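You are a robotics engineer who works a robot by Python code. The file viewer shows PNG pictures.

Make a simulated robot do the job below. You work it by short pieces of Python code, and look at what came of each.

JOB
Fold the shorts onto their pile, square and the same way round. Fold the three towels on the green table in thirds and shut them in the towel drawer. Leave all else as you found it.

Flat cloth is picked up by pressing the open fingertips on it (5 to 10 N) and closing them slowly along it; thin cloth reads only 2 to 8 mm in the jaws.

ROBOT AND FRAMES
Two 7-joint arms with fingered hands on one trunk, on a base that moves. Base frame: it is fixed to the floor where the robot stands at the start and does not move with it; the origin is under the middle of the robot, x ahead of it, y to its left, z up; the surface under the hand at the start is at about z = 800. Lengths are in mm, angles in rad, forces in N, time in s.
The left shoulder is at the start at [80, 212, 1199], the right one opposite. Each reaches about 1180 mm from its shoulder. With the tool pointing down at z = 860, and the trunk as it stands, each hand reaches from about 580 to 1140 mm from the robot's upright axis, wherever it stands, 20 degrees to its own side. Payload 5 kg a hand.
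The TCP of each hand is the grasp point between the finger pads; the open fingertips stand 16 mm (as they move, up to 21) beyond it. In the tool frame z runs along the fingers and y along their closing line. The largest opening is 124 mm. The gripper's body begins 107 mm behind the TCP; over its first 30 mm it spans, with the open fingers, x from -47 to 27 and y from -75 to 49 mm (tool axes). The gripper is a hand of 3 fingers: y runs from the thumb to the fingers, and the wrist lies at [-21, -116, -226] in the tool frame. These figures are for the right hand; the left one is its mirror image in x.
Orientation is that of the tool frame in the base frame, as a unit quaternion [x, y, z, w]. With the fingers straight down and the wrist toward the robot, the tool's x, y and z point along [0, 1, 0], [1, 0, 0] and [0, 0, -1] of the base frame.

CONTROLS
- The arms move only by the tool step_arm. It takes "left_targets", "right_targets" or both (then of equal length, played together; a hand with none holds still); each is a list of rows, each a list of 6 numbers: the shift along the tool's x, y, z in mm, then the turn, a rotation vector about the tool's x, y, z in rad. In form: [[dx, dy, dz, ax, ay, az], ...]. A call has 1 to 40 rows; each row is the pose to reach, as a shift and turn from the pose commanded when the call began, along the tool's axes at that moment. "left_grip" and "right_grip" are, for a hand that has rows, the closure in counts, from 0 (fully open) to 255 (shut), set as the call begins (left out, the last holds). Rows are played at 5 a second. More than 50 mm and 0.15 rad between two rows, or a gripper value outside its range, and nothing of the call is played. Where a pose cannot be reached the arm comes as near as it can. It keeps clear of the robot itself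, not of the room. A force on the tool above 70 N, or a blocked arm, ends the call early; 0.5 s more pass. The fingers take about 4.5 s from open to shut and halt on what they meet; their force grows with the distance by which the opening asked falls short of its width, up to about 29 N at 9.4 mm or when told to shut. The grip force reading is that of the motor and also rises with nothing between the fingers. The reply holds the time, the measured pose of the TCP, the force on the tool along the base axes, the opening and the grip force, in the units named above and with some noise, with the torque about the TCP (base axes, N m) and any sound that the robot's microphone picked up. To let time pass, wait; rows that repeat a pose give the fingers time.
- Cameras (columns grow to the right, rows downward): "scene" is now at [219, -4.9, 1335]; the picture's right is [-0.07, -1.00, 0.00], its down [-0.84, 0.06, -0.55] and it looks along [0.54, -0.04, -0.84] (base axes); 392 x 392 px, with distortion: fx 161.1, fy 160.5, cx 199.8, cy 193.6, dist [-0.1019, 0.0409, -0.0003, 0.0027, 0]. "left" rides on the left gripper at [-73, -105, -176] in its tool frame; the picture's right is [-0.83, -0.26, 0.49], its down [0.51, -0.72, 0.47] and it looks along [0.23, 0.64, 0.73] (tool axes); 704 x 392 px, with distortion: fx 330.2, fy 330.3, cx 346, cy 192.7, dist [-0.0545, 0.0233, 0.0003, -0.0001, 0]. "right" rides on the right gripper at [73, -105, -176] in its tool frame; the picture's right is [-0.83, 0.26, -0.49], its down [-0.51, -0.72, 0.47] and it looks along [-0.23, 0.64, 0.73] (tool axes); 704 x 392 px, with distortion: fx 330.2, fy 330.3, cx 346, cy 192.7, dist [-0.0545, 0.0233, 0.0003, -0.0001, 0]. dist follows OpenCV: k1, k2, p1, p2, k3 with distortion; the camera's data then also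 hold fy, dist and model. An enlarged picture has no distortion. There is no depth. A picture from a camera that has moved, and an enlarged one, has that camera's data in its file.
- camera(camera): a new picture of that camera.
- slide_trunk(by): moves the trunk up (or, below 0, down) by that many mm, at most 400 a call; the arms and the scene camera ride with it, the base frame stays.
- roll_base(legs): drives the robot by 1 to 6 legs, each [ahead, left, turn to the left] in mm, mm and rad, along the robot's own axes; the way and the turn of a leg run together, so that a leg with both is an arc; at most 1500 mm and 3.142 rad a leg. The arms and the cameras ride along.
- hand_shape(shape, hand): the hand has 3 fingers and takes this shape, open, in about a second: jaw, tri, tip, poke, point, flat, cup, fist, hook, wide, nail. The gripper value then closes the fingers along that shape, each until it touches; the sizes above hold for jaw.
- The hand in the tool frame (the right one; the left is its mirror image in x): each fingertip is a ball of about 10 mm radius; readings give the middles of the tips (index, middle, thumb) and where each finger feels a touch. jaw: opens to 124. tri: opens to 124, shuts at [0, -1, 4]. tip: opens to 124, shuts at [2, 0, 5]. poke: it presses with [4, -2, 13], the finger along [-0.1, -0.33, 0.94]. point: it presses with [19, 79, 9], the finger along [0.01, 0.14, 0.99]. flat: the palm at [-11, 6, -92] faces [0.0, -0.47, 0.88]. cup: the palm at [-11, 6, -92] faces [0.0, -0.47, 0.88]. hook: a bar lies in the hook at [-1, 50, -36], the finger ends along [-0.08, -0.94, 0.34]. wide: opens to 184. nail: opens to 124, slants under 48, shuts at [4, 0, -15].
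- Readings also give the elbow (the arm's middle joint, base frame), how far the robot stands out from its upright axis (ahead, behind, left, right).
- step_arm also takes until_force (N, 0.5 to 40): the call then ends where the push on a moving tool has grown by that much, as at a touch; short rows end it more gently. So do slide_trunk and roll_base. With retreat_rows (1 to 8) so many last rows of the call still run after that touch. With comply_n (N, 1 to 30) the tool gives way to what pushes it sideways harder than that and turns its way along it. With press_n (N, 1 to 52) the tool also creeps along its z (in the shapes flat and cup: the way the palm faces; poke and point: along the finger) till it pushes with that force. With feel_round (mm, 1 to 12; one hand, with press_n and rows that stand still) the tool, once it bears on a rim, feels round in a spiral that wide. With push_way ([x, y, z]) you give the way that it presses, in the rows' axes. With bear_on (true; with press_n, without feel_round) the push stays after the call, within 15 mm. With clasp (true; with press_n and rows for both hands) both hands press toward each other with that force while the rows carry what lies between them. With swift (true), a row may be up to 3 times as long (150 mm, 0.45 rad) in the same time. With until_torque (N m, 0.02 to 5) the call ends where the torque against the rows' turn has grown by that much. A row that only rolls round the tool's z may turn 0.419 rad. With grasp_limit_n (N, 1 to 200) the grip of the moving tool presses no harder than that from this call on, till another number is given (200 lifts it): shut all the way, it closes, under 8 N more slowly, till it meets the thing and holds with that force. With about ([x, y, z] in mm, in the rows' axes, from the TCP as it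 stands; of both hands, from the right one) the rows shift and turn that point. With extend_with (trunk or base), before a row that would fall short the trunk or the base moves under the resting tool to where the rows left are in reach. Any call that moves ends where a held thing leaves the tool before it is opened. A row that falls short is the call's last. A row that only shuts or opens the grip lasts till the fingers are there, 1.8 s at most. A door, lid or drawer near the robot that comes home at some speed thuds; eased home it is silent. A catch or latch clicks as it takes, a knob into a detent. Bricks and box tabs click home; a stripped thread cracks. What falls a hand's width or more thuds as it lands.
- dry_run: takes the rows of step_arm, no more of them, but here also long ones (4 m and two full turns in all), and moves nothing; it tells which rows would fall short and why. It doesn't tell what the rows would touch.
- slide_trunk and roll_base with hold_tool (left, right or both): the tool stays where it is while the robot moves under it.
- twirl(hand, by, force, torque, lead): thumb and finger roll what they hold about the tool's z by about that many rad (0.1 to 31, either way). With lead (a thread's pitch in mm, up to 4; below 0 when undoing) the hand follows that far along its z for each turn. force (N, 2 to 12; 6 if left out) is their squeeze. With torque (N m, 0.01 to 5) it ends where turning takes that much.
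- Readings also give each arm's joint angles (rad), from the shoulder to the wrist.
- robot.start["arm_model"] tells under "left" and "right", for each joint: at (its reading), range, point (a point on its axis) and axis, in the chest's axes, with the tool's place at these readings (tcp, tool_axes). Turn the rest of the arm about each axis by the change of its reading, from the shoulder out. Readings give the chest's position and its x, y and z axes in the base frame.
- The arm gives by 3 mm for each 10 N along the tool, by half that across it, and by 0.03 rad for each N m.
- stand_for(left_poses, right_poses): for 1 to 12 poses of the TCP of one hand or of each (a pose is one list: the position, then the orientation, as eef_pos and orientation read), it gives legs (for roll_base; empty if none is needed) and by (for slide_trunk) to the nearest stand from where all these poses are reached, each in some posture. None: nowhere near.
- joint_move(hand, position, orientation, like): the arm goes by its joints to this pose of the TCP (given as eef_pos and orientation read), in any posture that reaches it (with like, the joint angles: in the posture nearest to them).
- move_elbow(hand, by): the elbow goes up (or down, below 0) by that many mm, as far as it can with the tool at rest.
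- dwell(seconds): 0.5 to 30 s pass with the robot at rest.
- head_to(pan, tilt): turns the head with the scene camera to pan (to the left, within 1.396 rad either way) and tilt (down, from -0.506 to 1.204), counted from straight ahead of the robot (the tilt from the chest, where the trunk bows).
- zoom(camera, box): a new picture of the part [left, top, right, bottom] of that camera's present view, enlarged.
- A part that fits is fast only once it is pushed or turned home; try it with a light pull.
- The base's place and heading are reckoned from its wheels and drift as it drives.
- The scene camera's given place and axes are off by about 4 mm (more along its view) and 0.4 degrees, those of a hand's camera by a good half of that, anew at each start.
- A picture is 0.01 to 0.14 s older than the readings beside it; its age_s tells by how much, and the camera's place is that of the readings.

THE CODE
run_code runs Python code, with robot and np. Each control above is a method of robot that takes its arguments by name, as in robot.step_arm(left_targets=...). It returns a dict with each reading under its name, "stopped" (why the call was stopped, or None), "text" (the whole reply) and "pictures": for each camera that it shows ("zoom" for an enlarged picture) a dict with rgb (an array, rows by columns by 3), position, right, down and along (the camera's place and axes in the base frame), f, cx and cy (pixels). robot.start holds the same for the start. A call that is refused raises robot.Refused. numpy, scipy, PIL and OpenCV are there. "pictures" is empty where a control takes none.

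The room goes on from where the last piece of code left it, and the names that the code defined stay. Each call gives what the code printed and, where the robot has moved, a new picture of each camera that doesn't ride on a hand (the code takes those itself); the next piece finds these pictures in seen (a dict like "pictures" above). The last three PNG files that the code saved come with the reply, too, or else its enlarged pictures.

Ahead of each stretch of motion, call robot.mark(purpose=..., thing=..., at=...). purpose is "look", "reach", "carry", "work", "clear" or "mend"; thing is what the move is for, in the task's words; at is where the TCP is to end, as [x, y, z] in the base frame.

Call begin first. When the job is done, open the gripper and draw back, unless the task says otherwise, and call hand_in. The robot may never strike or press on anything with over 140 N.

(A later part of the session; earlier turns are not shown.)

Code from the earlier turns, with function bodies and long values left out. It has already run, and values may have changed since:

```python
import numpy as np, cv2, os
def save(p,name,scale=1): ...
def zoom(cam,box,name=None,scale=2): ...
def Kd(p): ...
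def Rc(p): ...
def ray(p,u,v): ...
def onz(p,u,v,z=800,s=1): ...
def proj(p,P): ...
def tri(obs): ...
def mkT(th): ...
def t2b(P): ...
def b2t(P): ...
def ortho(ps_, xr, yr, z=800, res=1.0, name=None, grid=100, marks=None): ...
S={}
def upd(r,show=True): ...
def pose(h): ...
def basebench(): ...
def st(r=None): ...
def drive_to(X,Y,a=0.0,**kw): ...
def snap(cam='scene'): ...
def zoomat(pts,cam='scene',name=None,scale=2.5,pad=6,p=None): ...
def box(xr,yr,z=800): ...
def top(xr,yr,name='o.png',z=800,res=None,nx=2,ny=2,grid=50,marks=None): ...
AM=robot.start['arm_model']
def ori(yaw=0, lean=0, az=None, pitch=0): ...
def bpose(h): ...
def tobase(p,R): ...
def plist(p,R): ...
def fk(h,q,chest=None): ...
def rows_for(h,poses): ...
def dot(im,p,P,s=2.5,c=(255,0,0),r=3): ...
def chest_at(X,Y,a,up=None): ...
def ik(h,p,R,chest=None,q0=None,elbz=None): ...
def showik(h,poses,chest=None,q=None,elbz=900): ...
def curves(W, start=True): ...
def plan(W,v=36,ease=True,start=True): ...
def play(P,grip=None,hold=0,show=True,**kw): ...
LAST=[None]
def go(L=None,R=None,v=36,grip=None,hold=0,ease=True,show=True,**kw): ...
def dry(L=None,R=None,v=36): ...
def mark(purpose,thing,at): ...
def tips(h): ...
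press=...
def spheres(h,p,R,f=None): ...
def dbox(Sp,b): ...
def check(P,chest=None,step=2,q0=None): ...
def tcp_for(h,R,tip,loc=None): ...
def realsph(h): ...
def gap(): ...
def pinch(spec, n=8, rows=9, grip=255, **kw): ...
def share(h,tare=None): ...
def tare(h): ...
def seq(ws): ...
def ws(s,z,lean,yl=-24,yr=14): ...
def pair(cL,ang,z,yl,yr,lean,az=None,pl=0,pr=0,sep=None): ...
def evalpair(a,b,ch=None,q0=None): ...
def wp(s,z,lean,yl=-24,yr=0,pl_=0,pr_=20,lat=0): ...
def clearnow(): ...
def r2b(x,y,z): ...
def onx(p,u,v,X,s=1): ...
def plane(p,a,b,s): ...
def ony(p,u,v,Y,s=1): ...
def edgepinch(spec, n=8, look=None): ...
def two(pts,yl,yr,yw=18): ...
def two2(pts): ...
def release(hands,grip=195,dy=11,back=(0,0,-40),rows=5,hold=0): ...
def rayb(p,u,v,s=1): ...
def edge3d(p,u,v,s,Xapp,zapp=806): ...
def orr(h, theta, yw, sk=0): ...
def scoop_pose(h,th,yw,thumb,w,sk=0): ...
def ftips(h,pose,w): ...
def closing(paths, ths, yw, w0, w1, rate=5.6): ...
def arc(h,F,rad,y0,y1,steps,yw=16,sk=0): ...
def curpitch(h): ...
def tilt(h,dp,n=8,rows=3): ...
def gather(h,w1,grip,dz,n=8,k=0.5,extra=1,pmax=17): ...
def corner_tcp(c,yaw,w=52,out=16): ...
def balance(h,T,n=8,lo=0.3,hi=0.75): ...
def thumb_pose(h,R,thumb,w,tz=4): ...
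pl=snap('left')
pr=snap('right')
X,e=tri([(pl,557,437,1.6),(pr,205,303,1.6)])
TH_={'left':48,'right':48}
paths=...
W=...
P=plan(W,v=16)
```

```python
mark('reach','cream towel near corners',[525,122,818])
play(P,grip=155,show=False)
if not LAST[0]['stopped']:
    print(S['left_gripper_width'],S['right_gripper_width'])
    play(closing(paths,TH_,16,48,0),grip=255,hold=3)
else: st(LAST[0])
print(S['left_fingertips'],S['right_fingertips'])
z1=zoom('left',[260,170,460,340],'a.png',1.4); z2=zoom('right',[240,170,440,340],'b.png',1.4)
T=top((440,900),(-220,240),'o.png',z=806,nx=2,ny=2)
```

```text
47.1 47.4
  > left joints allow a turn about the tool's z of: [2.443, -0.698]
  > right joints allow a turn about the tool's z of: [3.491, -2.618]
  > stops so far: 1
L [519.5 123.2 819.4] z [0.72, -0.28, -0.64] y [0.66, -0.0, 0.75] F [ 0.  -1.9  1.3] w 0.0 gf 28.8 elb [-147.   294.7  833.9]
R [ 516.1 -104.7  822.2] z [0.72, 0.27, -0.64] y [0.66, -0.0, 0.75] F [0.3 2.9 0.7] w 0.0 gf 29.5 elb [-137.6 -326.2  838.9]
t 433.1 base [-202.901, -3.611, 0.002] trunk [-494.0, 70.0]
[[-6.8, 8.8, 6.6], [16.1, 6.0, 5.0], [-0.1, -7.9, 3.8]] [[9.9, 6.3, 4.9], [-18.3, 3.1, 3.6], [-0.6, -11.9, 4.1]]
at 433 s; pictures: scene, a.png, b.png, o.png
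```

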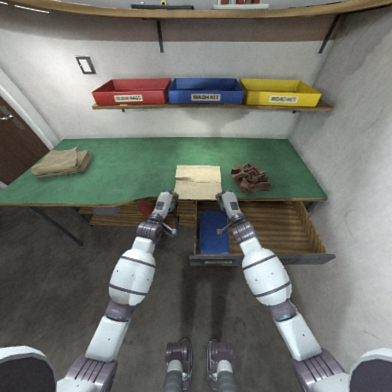

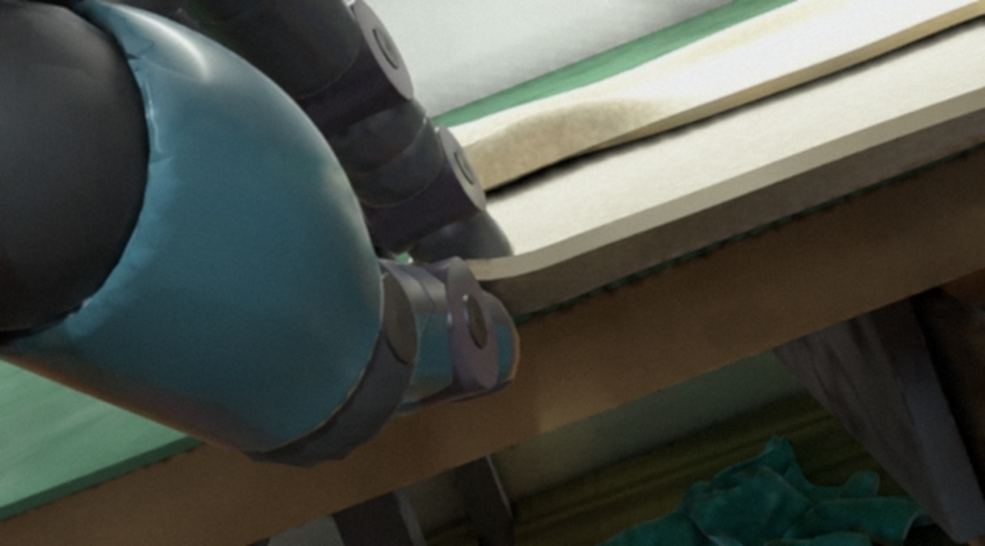

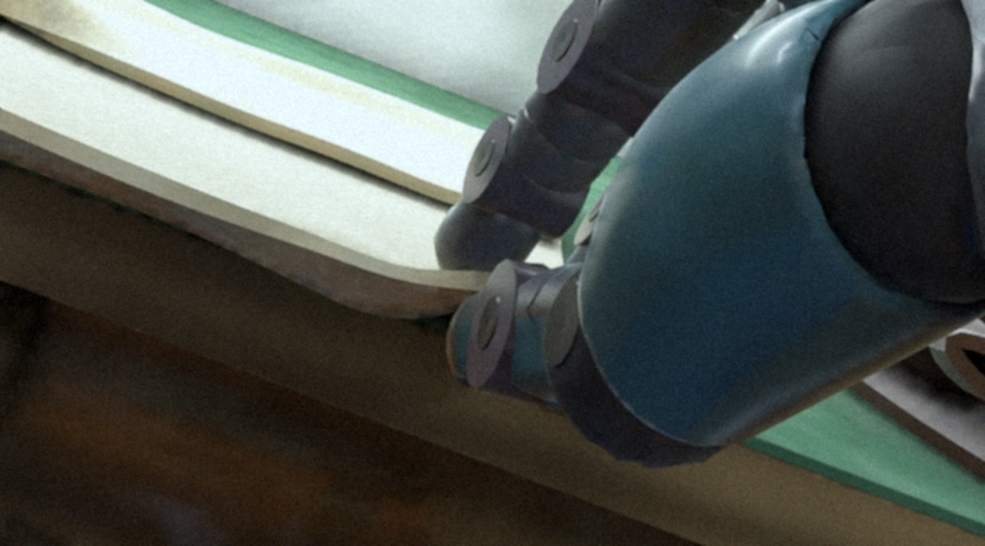

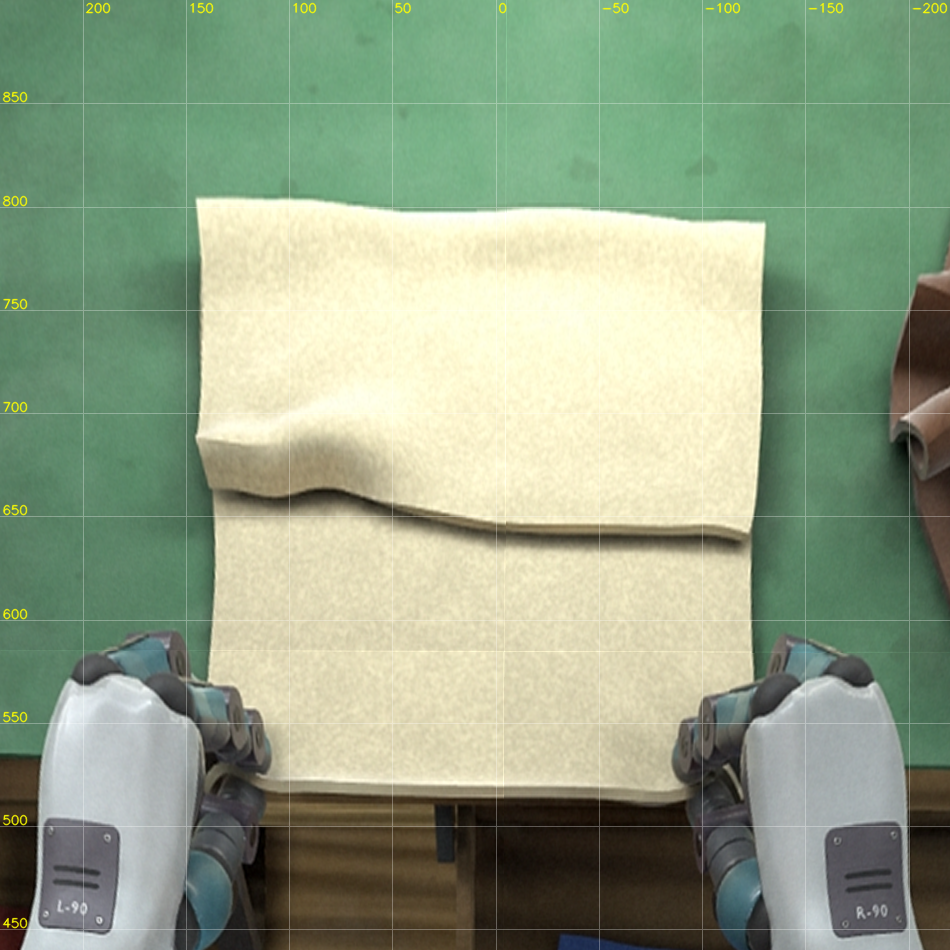

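```python
steps=[(150,42,0.1,1.0),(120,24,0.3,0.98),(90,5,0.5,0.96),(60,-11,0.75,1.0),(38,-20,0.9,1.04),(22,-23,1,1.09)]
W={'left':arc('left',(637,808),115,122,123,steps,sk=0),'right':arc('right',(636,808),115,-104,-103.5,steps,sk=0)}
print([np.round(w[0]).tolist() for w in W['left']]); P=plan(W,v=26); check(P)
mark('work','cream towel',W['left'][-1][0])
if dry(W['left'],W['right'],v=26): play(P)
T=top((560,900),(-210,230),'o.png',z=815,nx=2,ny=2)
pl=snap('left'); pr=snap('right'); save(pl,'l.png',1.6); save(pr,'r.png',1.6)
```

```text
[[537.0, 122.0, 866.0], [581.0, 122.0, 906.0], [637.0, 122.0, 918.0], [694.0, 123.0, 908.0], [731.0, 123.0, 882.0], [753.0, 123.0, 855.0]]
left ik err 0.0 margin 0.45 end elbow [ 286.7  224.7 1111.7]
right ik err 0.0 margin 0.49 end elbow [ 288.8 -239.1 1118.9]
   ('left', 'table') (34, 'row', 0, 'sph', 11)
   ('right', 'table') (37, 'row', 0, 'sph', 11)
   ('right', 'drawerfront') (35, 'row', 0, 'sph', 18)
   arms apart 139
dry 18 rows: every row is in reach
  > left joints allow a turn about the tool's z of: [0.349, -0.524]
  > right joints allow a turn about the tool's z of: [0.524, -0.349]
  > stops so far: 1
L [752.9 122.6 855.6] z [-0.38, -0.28, -0.88] y [0.92, -0.0, -0.4] F [-0.2 -2.8  0. ] w 0.0 gf 29.8 elb [ 288.5  239.9 1118.1]
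R [ 752.1 -103.   855.4] z [-0.38, 0.28, -0.88] y [0.92, 0.0, -0.4] F [-0.2  5.4  2.5] w 0.0 gf 29.0 elb [ 291.4 -243.2 1124.9]
t 437.2 base [-202.943, -3.702, 0.0] trunk [-494.0, 70.0]
at 437 s; pictures: scene, o.png, l.png, r.png
```

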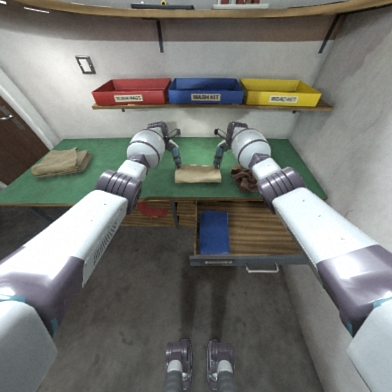

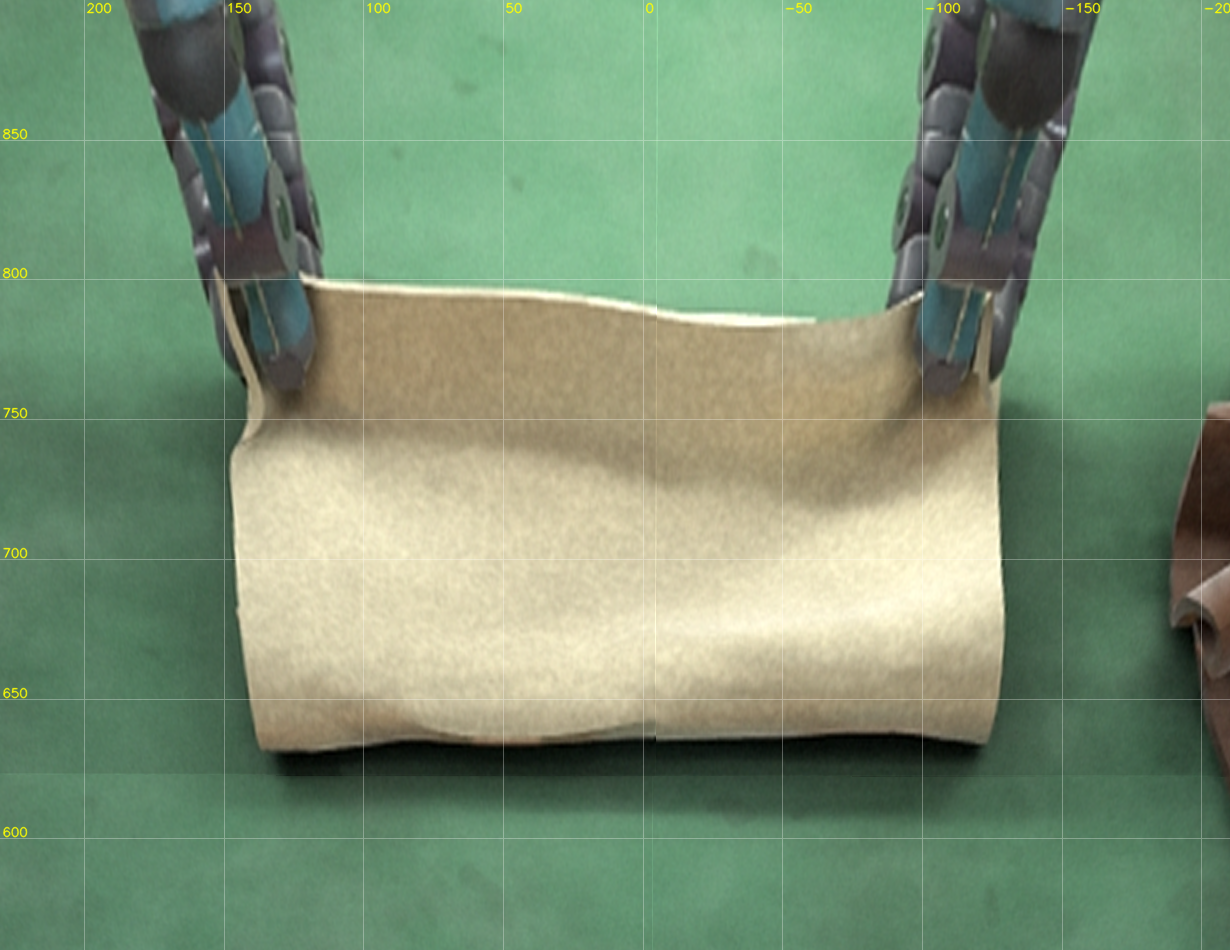

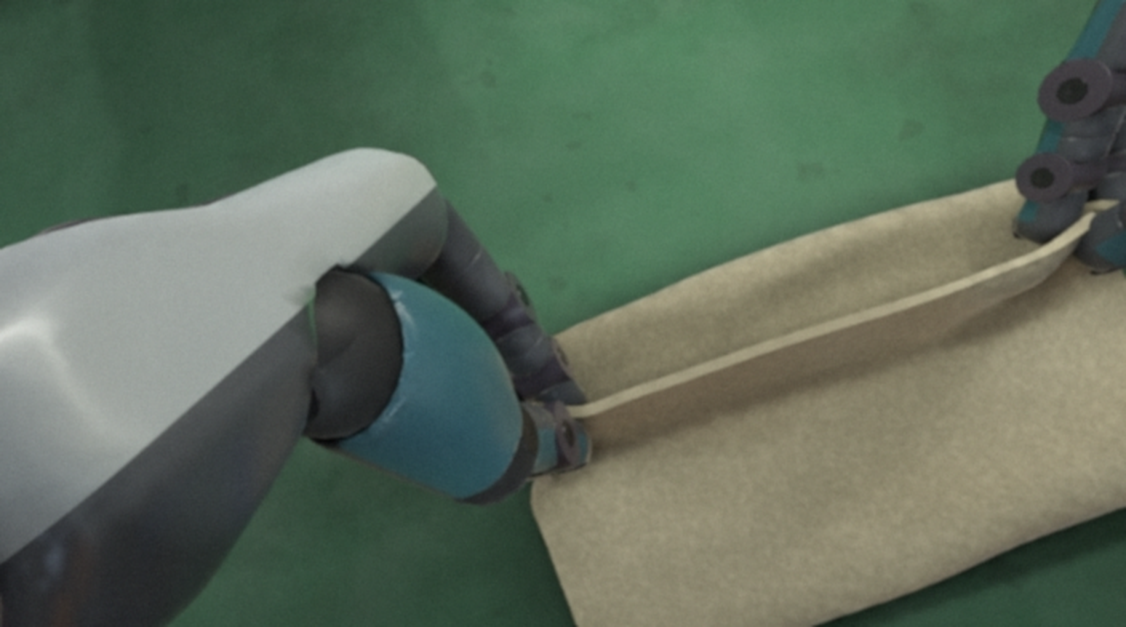

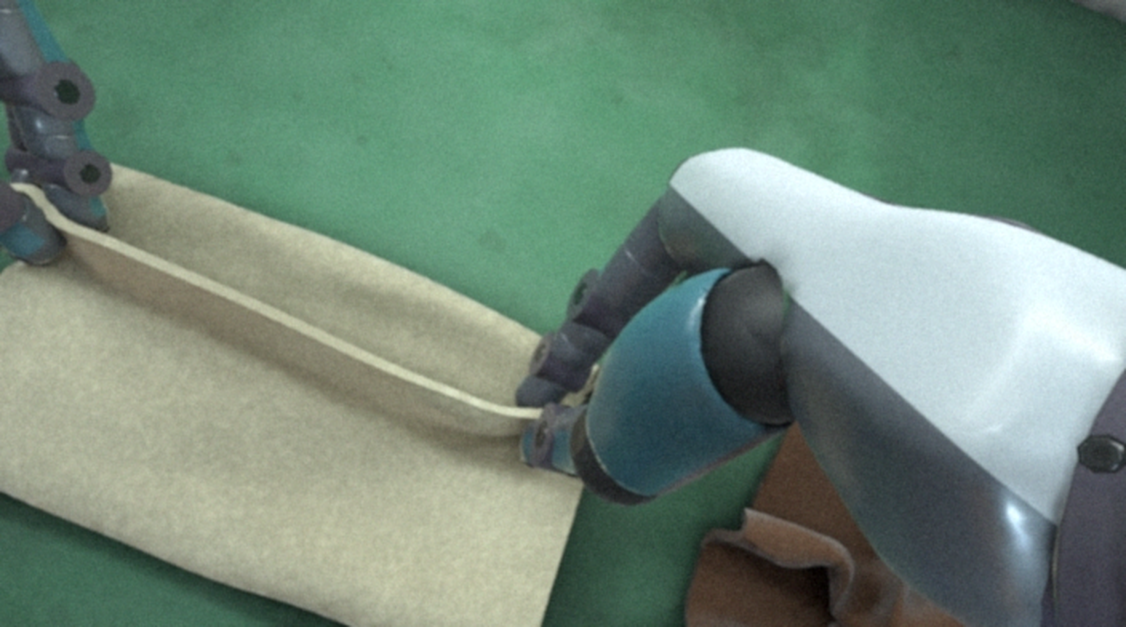

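```python
W={}
for h in('left','right'):
    p,R=bpose(h)
    W[h]=[(p+[9,0,-1],orr(h,-20,16)),(p+[24,0,3],orr(h,-13,16)),(p+[39,0,20],orr(h,-5,16)),(p+[38,0,66],orr(h,5,16))]
mark('clear','cream towel',W['left'][-1][0])
P=plan(W,v=16); print(len(P['left'])); check(P)
play(P,grip=190)
T=top((560,900),(-210,230),'o.png',z=815,nx=2,ny=2)
pl=snap('left'); pr=snap('right'); save(pl,'l.png',1.6); save(pr,'r.png',1.6)
```

```text
12
left ik err 0.0 margin 0.50 end elbow [ 231.9  286.3 1027.5]
right ik err 0.0 margin 0.51 end elbow [ 238.  -308.1 1042.4]
   ('left', 'table') (41, 'row', 0, 'sph', 3)
   ('right', 'table') (41, 'row', 0, 'sph', 3)
   arms apart 138
  > left joints allow a turn about the tool's z of: [1.047, -1.571]
  > right joints allow a turn about the tool's z of: [1.571, -1.047]
  > stops so far: 1
L [791.  122.8 921.4] z [0.08, -0.28, -0.96] y [1.0, 0.0, 0.09] F [-0.6  0.5  0.5] w 31.0 gf 0.0 elb [ 231.5  285.7 1027.1]
R [ 790.2 -103.1  920.5] z [0.09, 0.27, -0.96] y [1.0, 0.0, 0.09] F [-0.1  1.6  1.6] w 33.8 gf 0.1 elb [ 237.6 -313.  1043. ]
t 440.4 base [-202.901, -3.611, 0.002] trunk [-494.0, 70.0]
at 440 s; pictures: scene, o.png, l.png, r.png
```

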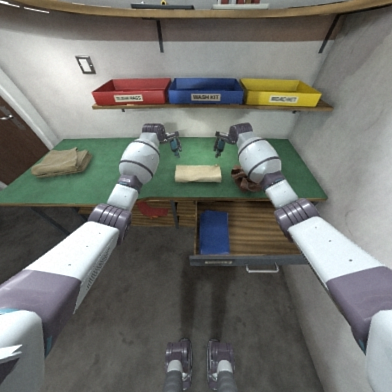

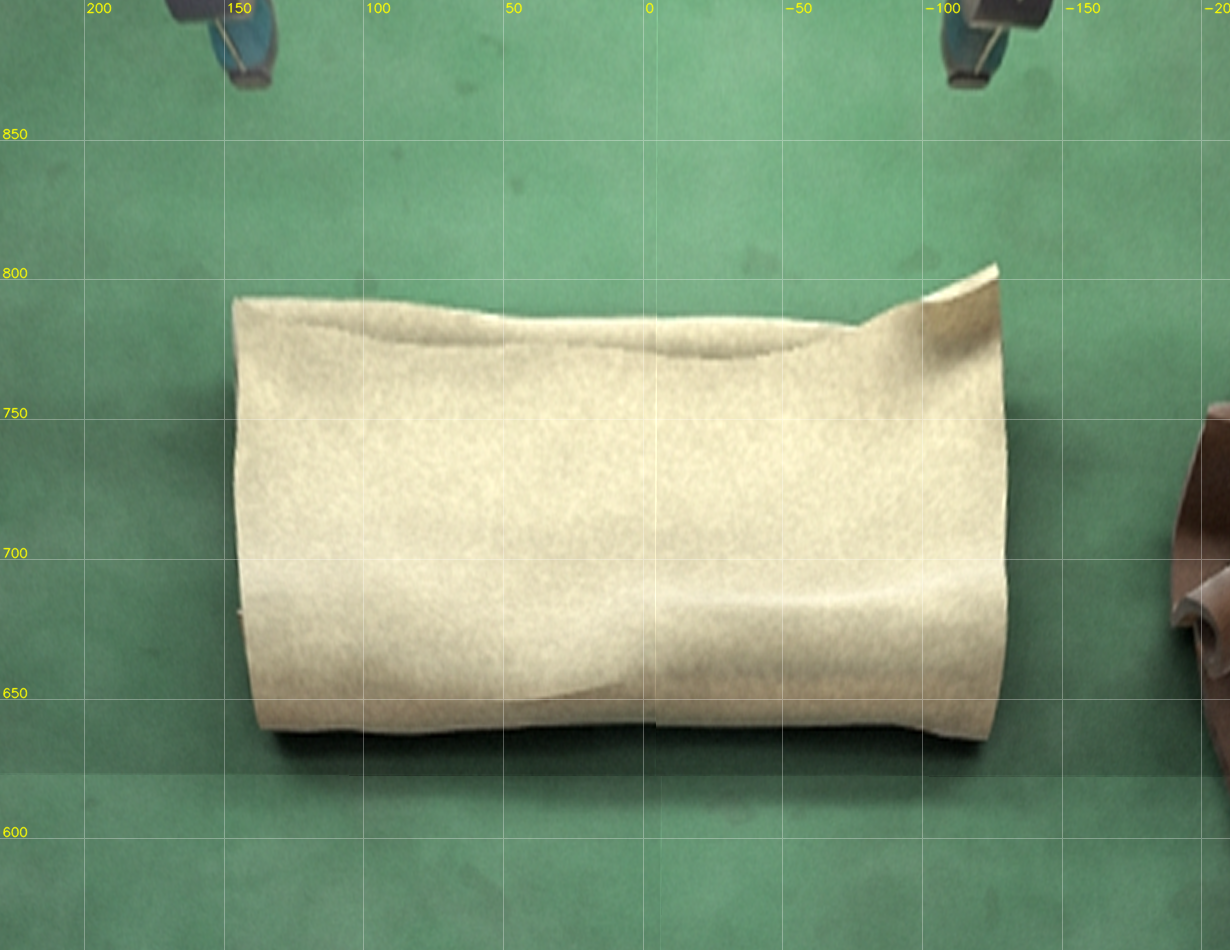

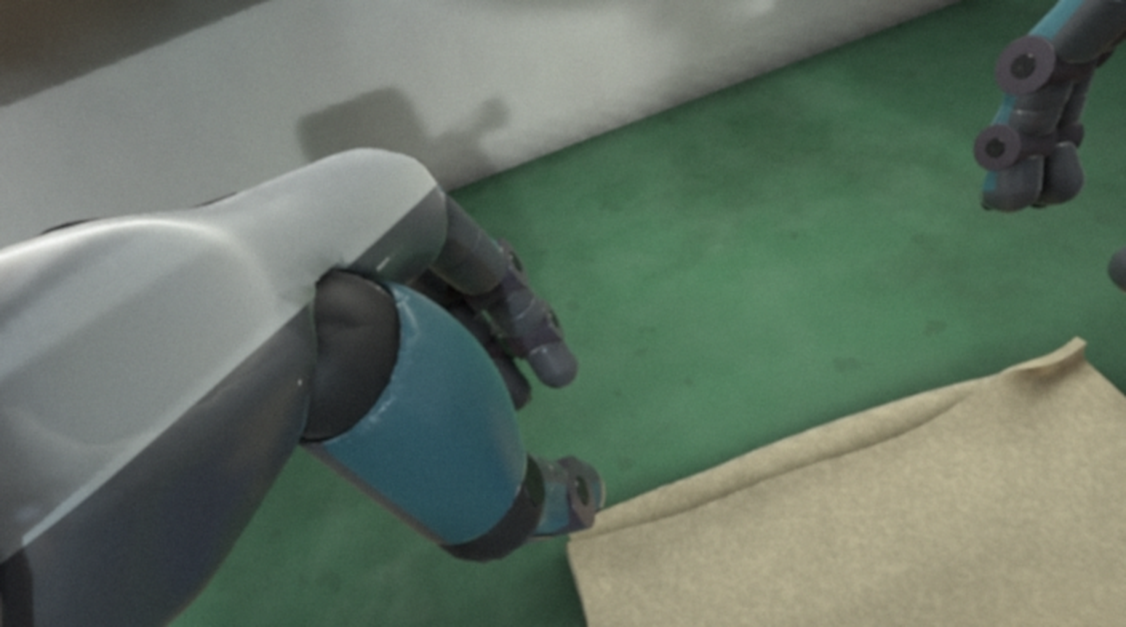

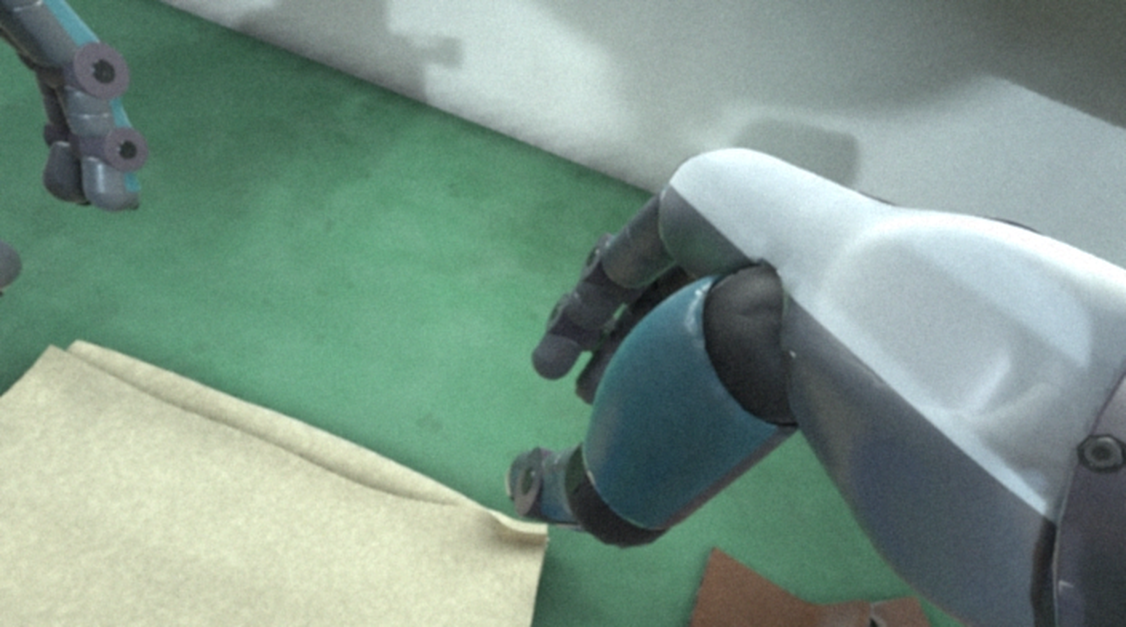

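```python
RR=ori(89,pitch=6)
W={'right':[(np.array([758,-104,908.]),ori(40,pitch=5)),(np.array([718,-105,872.]),ori(82,pitch=6)),(np.array([712,-105.5,848.]),RR)],
   'left':[(np.array([760,160,935.]),orr('left',8,14)),(np.array([710,205,945.]),orr('left',12,12)),(np.array([680,220,945.]),orr('left',14,12))]}
P=plan(W,v=32); print(len(P['left'])); check(P)
mark('reach','folded cream towel',[712,-106,825])
if dry(W['left'],W['right'],v=32):
    play(P,grip={'right':127},show=False)
    TR=tare('right')
    go(R=[(np.array([712,-105.5,829.]),RR)],v=14,show=False)
    press(['right'],8,6)
    print(balance('right',TR,lo=0.3,hi=0.65),curpitch('right')); print(tips('right'))
    z1=zoom('right',[170,130,470,380],'a.png',1.4)
    pz=zoomat(box((620,800),(-210,-10),815),name='c.png',scale=2.4)
```

```text
18
right ik err 0.0 margin 0.35 end elbow [ 294.7 -258.8 1136.5]
left ik err 0.0 margin 0.59 end elbow [120.4 386.8 952.1]
   ('right', 'table') (47, 'row', 17, 'sph', 11)
   arms apart 143
dry 18 rows: every row is in reach
  > right hand out of reach, approached as far as the arm can: row 2 (row 2: the arm is stretched; short by 0.0 mm and 0.0 rad)
  > right joints allow a turn about the tool's z of: [0.0, 0.0]
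  > stops so far: 1
L [679.6 220.2 944.7] z [0.24, -0.2, -0.95] y [0.97, -0.0, 0.24] F [-0.2  0.4 -0.3] w 31.0 gf 0.1 elb [119.7 390.5 954. ]
R [ 711.  -105.2  825.8] z [0.0, 0.11, -0.99] y [0.02, 0.99, 0.11] F [-0.8  2.2  1.4] w 61.7 gf 0.0 elb [ 303.  -237.2 1156.1]
t 446.5 base [-202.943, -3.702, 0.0] trunk [-494.0, 70.0]
right N 0.6 fingers -0.1 thumb 0.7 Fy 0.3
right N 6.3 fingers 6.1 thumb 0.2 Fy -0.3
right N 6.4 fingers 3.5 thumb 2.8 Fy 0.6
True 5.572577167150164
[[ 703.3  -63.3  822.6]
 [ 727.2  -64.4  823.2]
 [ 709.4 -145.8  817. ]]
at 448 s; pictures: scene, a.png, c.png
```

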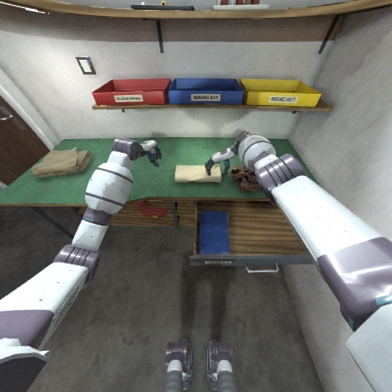

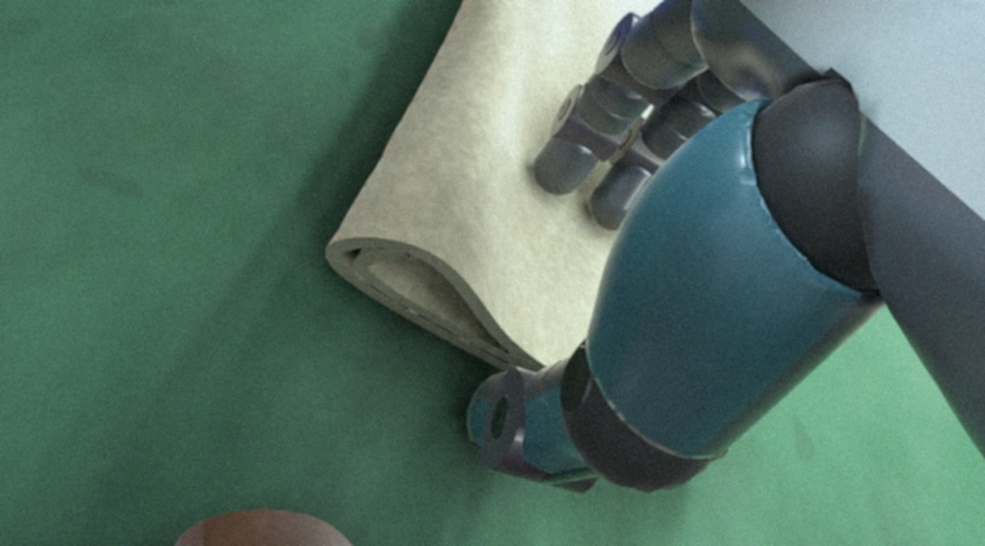

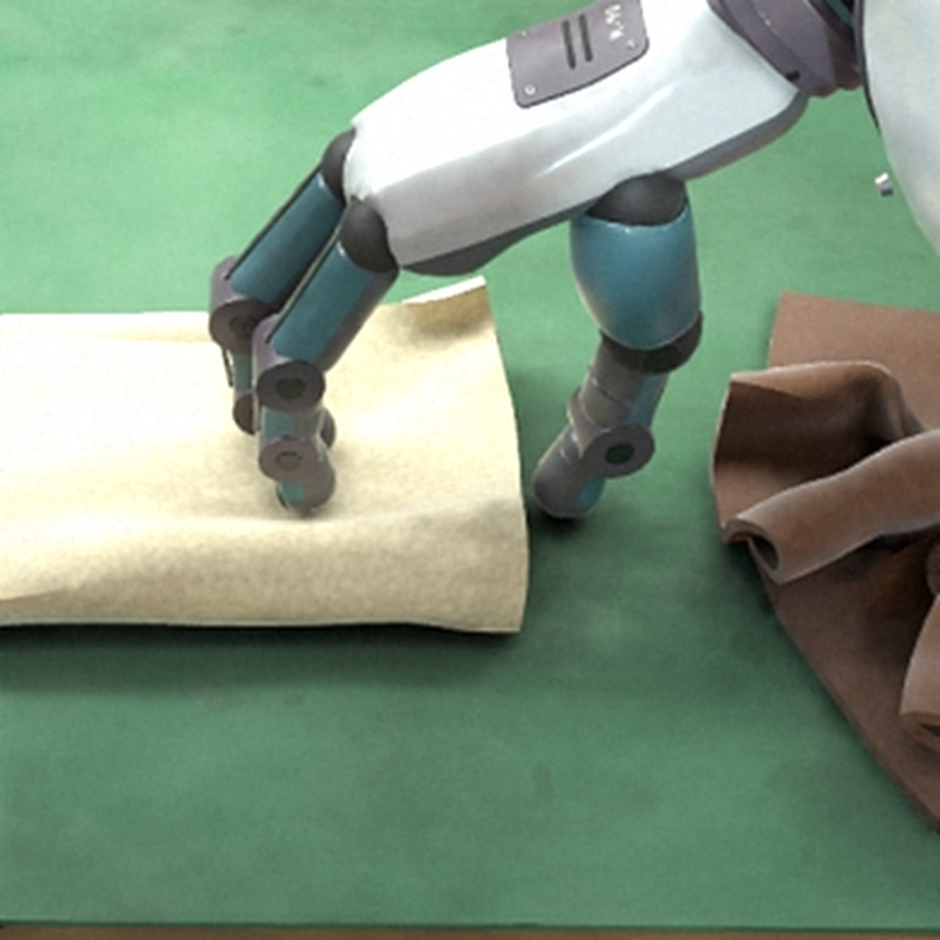

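```python
print(S['right_joint angles'],AM['right']['range'])
showik('right',[((711,-105,819),ori(89,pitch=5.5)),((711,-89,819),ori(89,pitch=9.5)),((711,-80,819),ori(89,pitch=13))]);
dry(R=[(np.array([711,-105,818.]),ori(89,pitch=5.5)),(np.array([711,-89,818.]),ori(89,pitch=9.5)),(np.array([711,-80,818.]),ori(89,pitch=13))],v=6)
```

```text
[1.555, 0.08, -0.59, 0.192, 1.347, -1.384, -1.688] [[-1.15192, 2.96706], [-0.40143, 2.56563], [-2.56563, 2.56563], [0.03491, 2.51327], [-2.86234, 2.86234], [-2.00713, 2.00713], [-3.00197, 3.00197]]
r [711, -105, 819] err 1.7 minmargin 0.15 j4 q [1.55, 0.08, -0.59, 0.19, 1.34, -1.38, -1.69] elb [303.0, -233.0, 1158.0] wr [728.0, -242.0, 1033.0]
r [711, -89, 819] err 3.8 minmargin 0.14 j4 q [1.54, 0.07, -0.55, 0.18, 1.38, -1.38, -1.72] elb [302.0, -230.0, 1155.0] wr [725.0, -240.0, 1024.0]
r [711, -80, 819] err 6.0 minmargin 0.13 j4 q [1.53, 0.07, -0.51, 0.17, 1.4, -1.38, -1.74] elb [301.0, -231.0, 1152.0] wr [722.0, -243.0, 1015.0]
dry 10 rows: right hand would fall short: row 1, 2, 3, 4, 5, 6, 7, 8, 9, 10 (row 1: the arm is stretched; short by 4.0 mm and 0.0 rad; the last pose is in reach with the trunk moved by -50.0 mm; with extend_with the robot looks for a place from which the rows are in reach)
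at 448 s; pictures: scene
```

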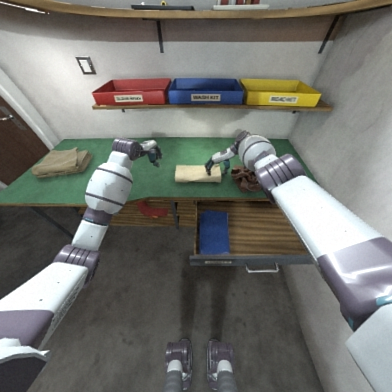

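```python
upd(robot.slide_trunk(by=-50,hold_tool='both'))
print(tips('right'))
tilt('right',0,8,3)
ok=balance('right',TR,lo=0.3,hi=0.7); print(ok,curpitch('right')); print(tips('right'))
if ok:
    gather('right',30,196,7.2,n=8)
    share('right',TR); print(tips('right'),curpitch('right'))
z1=zoom('right',[170,130,470,380],'a.png',1.4)
pz=zoomat(box((620,800),(-210,-10),815),name='c.png',scale=2.4)
```

```text
> stops so far: 1
L [679.3 219.8 946.3] z [0.24, -0.2, -0.95] y [0.97, -0.0, 0.25] F [ 0.1 -0.4  0. ] w 31.0 gf 0.1 elb [145.1 397.6 909.1]
R [ 711.3 -104.7  824.6] z [0.01, 0.09, -1.0] y [0.02, 1.0, 0.09] F [-0.7  1.4  6. ] w 62.9 gf 0.1 elb [ 290.4 -298.5 1045.1]
t 451.2 base [-202.901, -3.611, 0.002] trunk [-444.0, 120.0]
[[ 704.   -63.6  822.9]
 [ 726.6  -63.2  823.6]
 [ 710.2 -146.5  817.2]]
right N 8.1 fingers 2.5 thumb 5.6 Fy 0.1
True 5.5975945630075525
[[ 703.9  -63.4  823. ]
 [ 726.5  -62.9  823.6]
 [ 710.5 -146.2  817. ]]
  > right joints allow a turn about the tool's z of: [3.491, -0.175]
  > stops so far: 1
L [679.1 220.  945.7] z [0.24, -0.2, -0.95] y [0.97, -0.0, 0.25] F [ 0.  -0.2  0.6] w 31.0 gf 0.1 elb [145.1 397.6 909.1]
R [711.  -86.9 824.1] z [-0.0, 0.16, -0.99] y [0.01, 0.99, 0.16] F [-2.8  3.7  6.9] w 23.9 gf 7.9 elb [ 292.2 -287.3 1045.1]
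t 454.3 base [-202.992, -3.57, 0.002] trunk [-444.0, 120.0]
right N 5.8 fingers 3.9 thumb 1.9 Fy 2.7
[[702.4 -69.5 823. ]
 [727.4 -65.  824.2]
 [708.8 -98.4 821.7]] 8.934752341204575
at 455 s; pictures: scene, a.png, c.png
```

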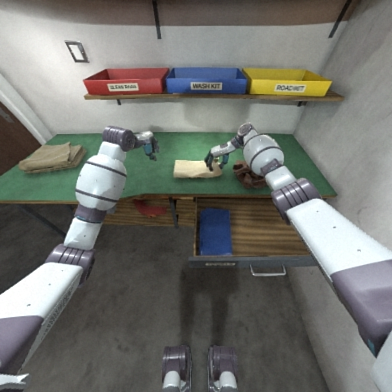

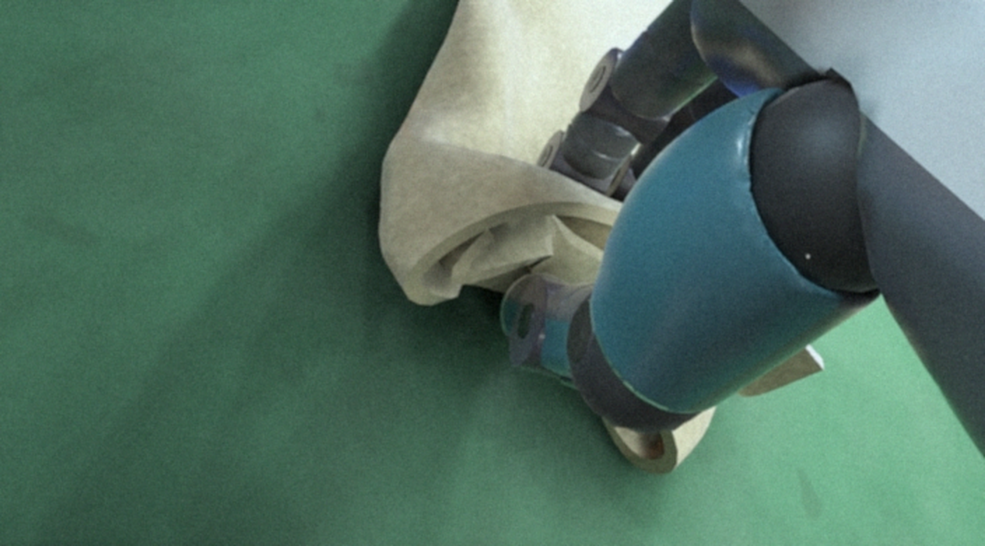

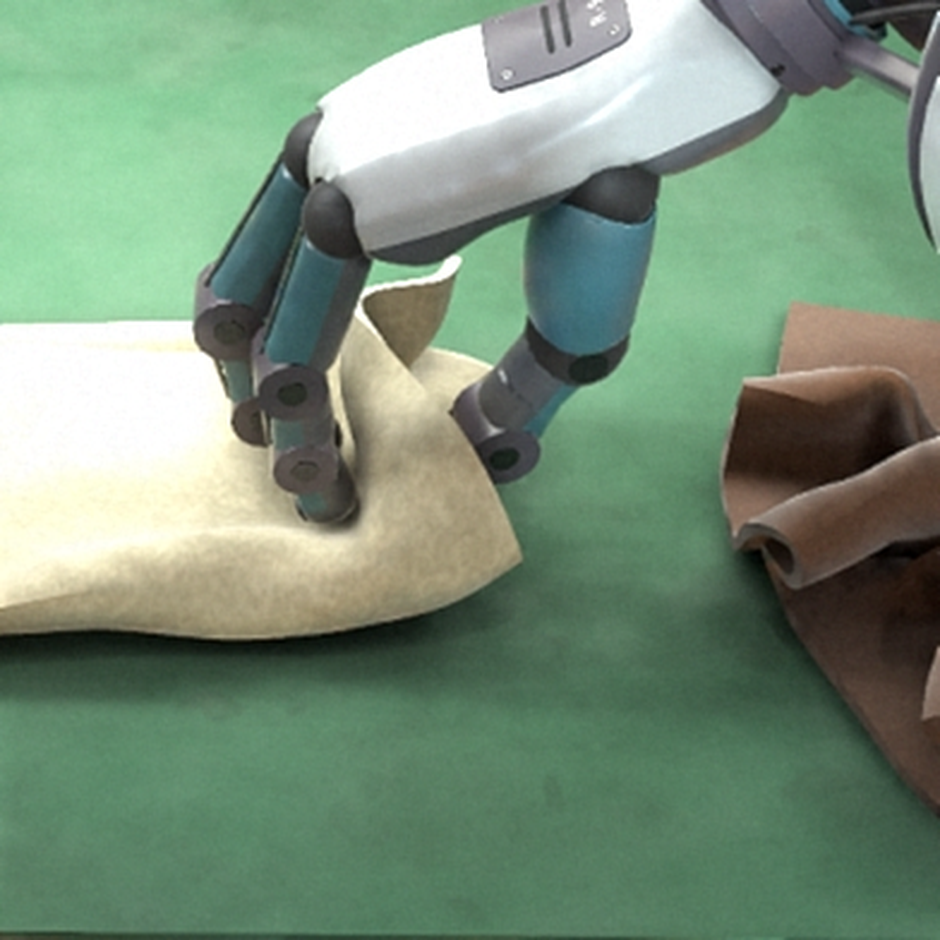

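```python
rows=[[0,float(6*min(1,(i+1)/4)),float(1.0*min(1,(i+1)/4)),float(-np.radians(4)*min(1,(i+1)/4)),0,0] for i in range(7)]
upd(robot.step_arm(right_targets=rows,right_grip=255,press_n=7))
print(S['right_fingertips'])
p,R=bpose('right')
mark('carry','folded cream towel',[302,-280,748])
go(R=[(p+[0,4,25],R),(p+[0,18,70],ori(89,pitch=16))],v=16)
z1=zoom('right',[170,130,470,380],'a.png',1.4)
pz=zoomat(box((620,800),(-200,160),835),name='c.png',scale=2.4)
```

```text
> right joints allow a turn about the tool's z of: [3.491, -0.175]
  > stops so far: 1
L [678.8 219.7 945.8] z [0.24, -0.2, -0.95] y [0.97, -0.0, 0.25] F [ 0.2 -0.3  0.4] w 31.0 gf 0.1 elb [145.1 397.6 909.1]
R [709.7 -82.8 824.2] z [0.0, 0.22, -0.98] y [0.01, 0.98, 0.22] F [-3.6  0.   7.7] w 12.7 gf 29.2 elb [ 290.  -287.2 1040.1]
t 457.1 base [-202.901, -3.611, 0.0] trunk [-444.0, 120.0]
[[6.9, 14.3, 4.0], [-15.7, 15.4, 5.2], [1.6, -11.2, 1.5]]
  > right joints allow a turn about the tool's z of: [3.142, -0.349]
  > stops so far: 1
L [680.1 219.9 944.7] z [0.24, -0.2, -0.95] y [0.97, -0.0, 0.24] F [-0.4 -0.   0.7] w 31.0 gf 0.0 elb [145.1 397.6 909.1]
R [710.9 -64.  890.8] z [0.0, 0.27, -0.96] y [0.02, 0.96, 0.27] F [-0.2  2.   0.4] w 10.8 gf 29.2 elb [ 291.7 -292.6 1045.9]
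t 458.8 base [-202.943, -3.702, 0.0] trunk [-444.0, 120.0]
at 459 s; pictures: scene, a.png, c.png
```

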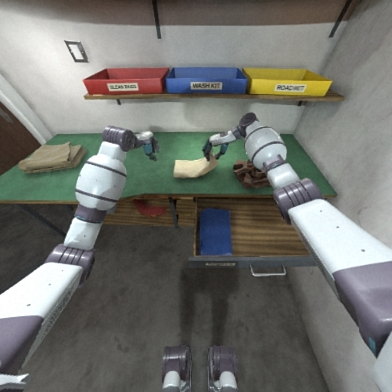

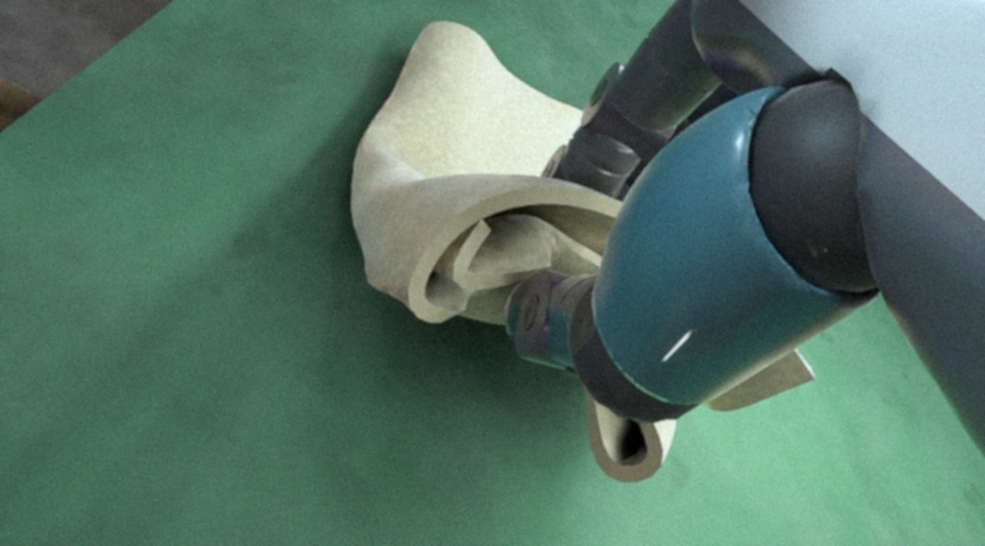

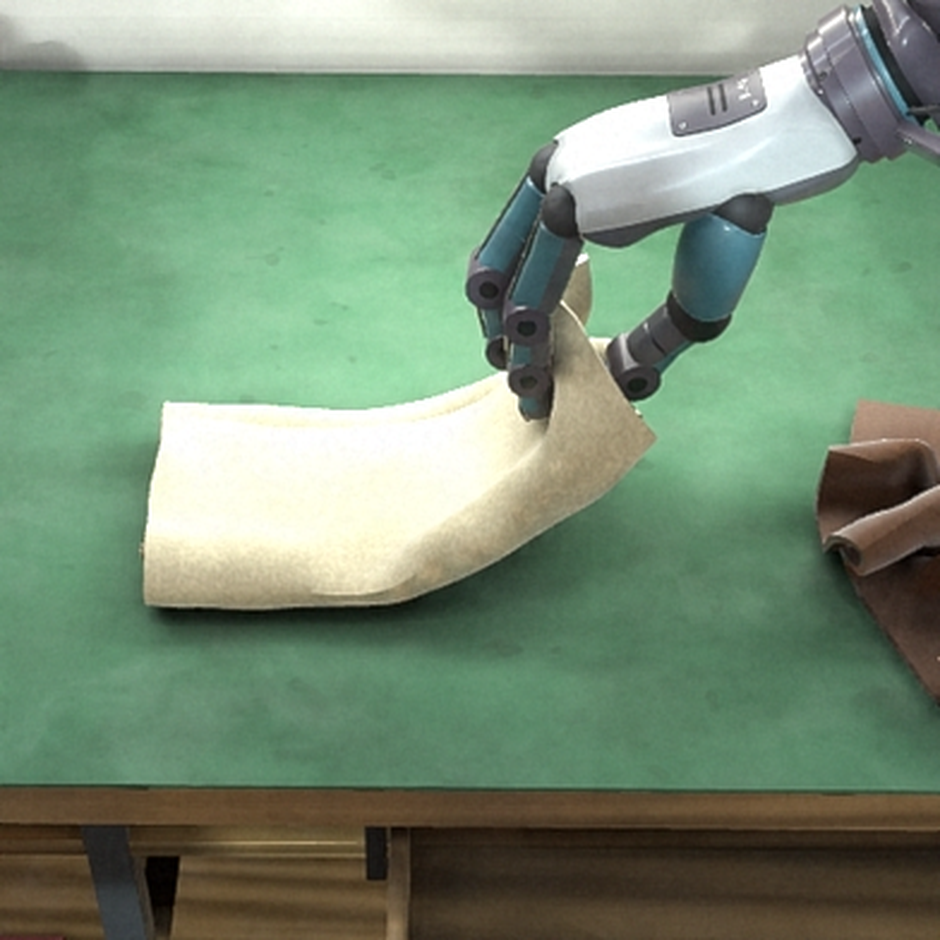

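```python
yy=-272
Wc=[(np.array([706,-22,985.]),ori(82,pitch=17)),(np.array([672,-30,1068.]),ori(60,pitch=17)),(np.array([585,-95,1086.]),ori(30,pitch=15)),(np.array([508,-205,1062.]),ori(8,pitch=12)),(np.array([497,yy,1005.]),ori(0,pitch=12))]
Wl=[(np.array([x,yy,z],float),ori(0,pitch=p)) for x,z,p in [(528,968,14),(528,936,15),(466,908,15),(408,868,13),(358,822,10),(322,780,7),(304,750,4)]]
P=plan({'right':Wc},v=28); print(len(P['right'])); check({'right':P['right'],'left':[bpose('left')]*len(P['right'])})
P2=plan({'right':Wc+Wl},v=28); check(P2); dry(R=Wc+Wl,v=28)
```

```text
24
right ik err 0.0 margin 0.31 end elbow [  64.9 -481.2  906.5]
left ik err 0.0 margin 0.76 end elbow [145.3 398.  909.3]
   arms apart 184
right ik err 0.0 margin 0.15 end elbow [-210.9 -490.9  866.8]
   ('right', 'drawerfront') (12, 'row', 36, 'sph', 12)
   ('right', 'drawerfront2') (17, 'row', 36, 'sph', 11)
   ('right', 'handle') (56, 'row', 36, 'sph', 11)
   ('right', 'drawerfloor') (42, 'row', 36, 'sph', 1)
dry 37 rows: every row is in reach
at 459 s; pictures: scene
```

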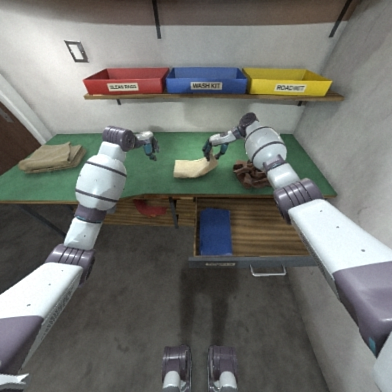

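```python
play(P); print(clearnow())
ps=snap(); pz=zoomat(np.array([[500,-80,1050],[500,-460,1050],[300,-80,692],[300,-460,692.]]),name='c.png',scale=2.4,p=ps)
save(snap('right'),'r.png',1.5)
check(plan({'right':Wl},v=24))
```

```text
> right joints allow a turn about the tool's z of: [0.698, -4.014]
  > stops so far: 1
L [680.  219.8 944.7] z [0.24, -0.2, -0.95] y [0.97, -0.0, 0.24] F [-0.1 -0.5  0.1] w 31.0 gf 0.1 elb [145.2 397.4 908.2]
R [ 496.2 -272.1 1004.3] z [0.21, 0.0, -0.98] y [0.98, -0.0, 0.21] F [-0.1  1.7  1. ] w 5.6 gf 29.2 elb [  62. -515.  933.]
t 464.0 base [-202.901, -3.611, 0.002] trunk [-444.0, 120.0]
{}
right ik err 0.0 margin 0.14 end elbow [-191.2 -536.9  899.6]
   ('right', 'drawerfront') (12, 'row', 16, 'sph', 12)
   ('right', 'drawerfront2') (17, 'row', 16, 'sph', 11)
   ('right', 'handle') (56, 'row', 16, 'sph', 11)
   ('right', 'drawerfloor') (42, 'row', 16, 'sph', 1)
at 464 s; pictures: scene, c.png, r.png
```

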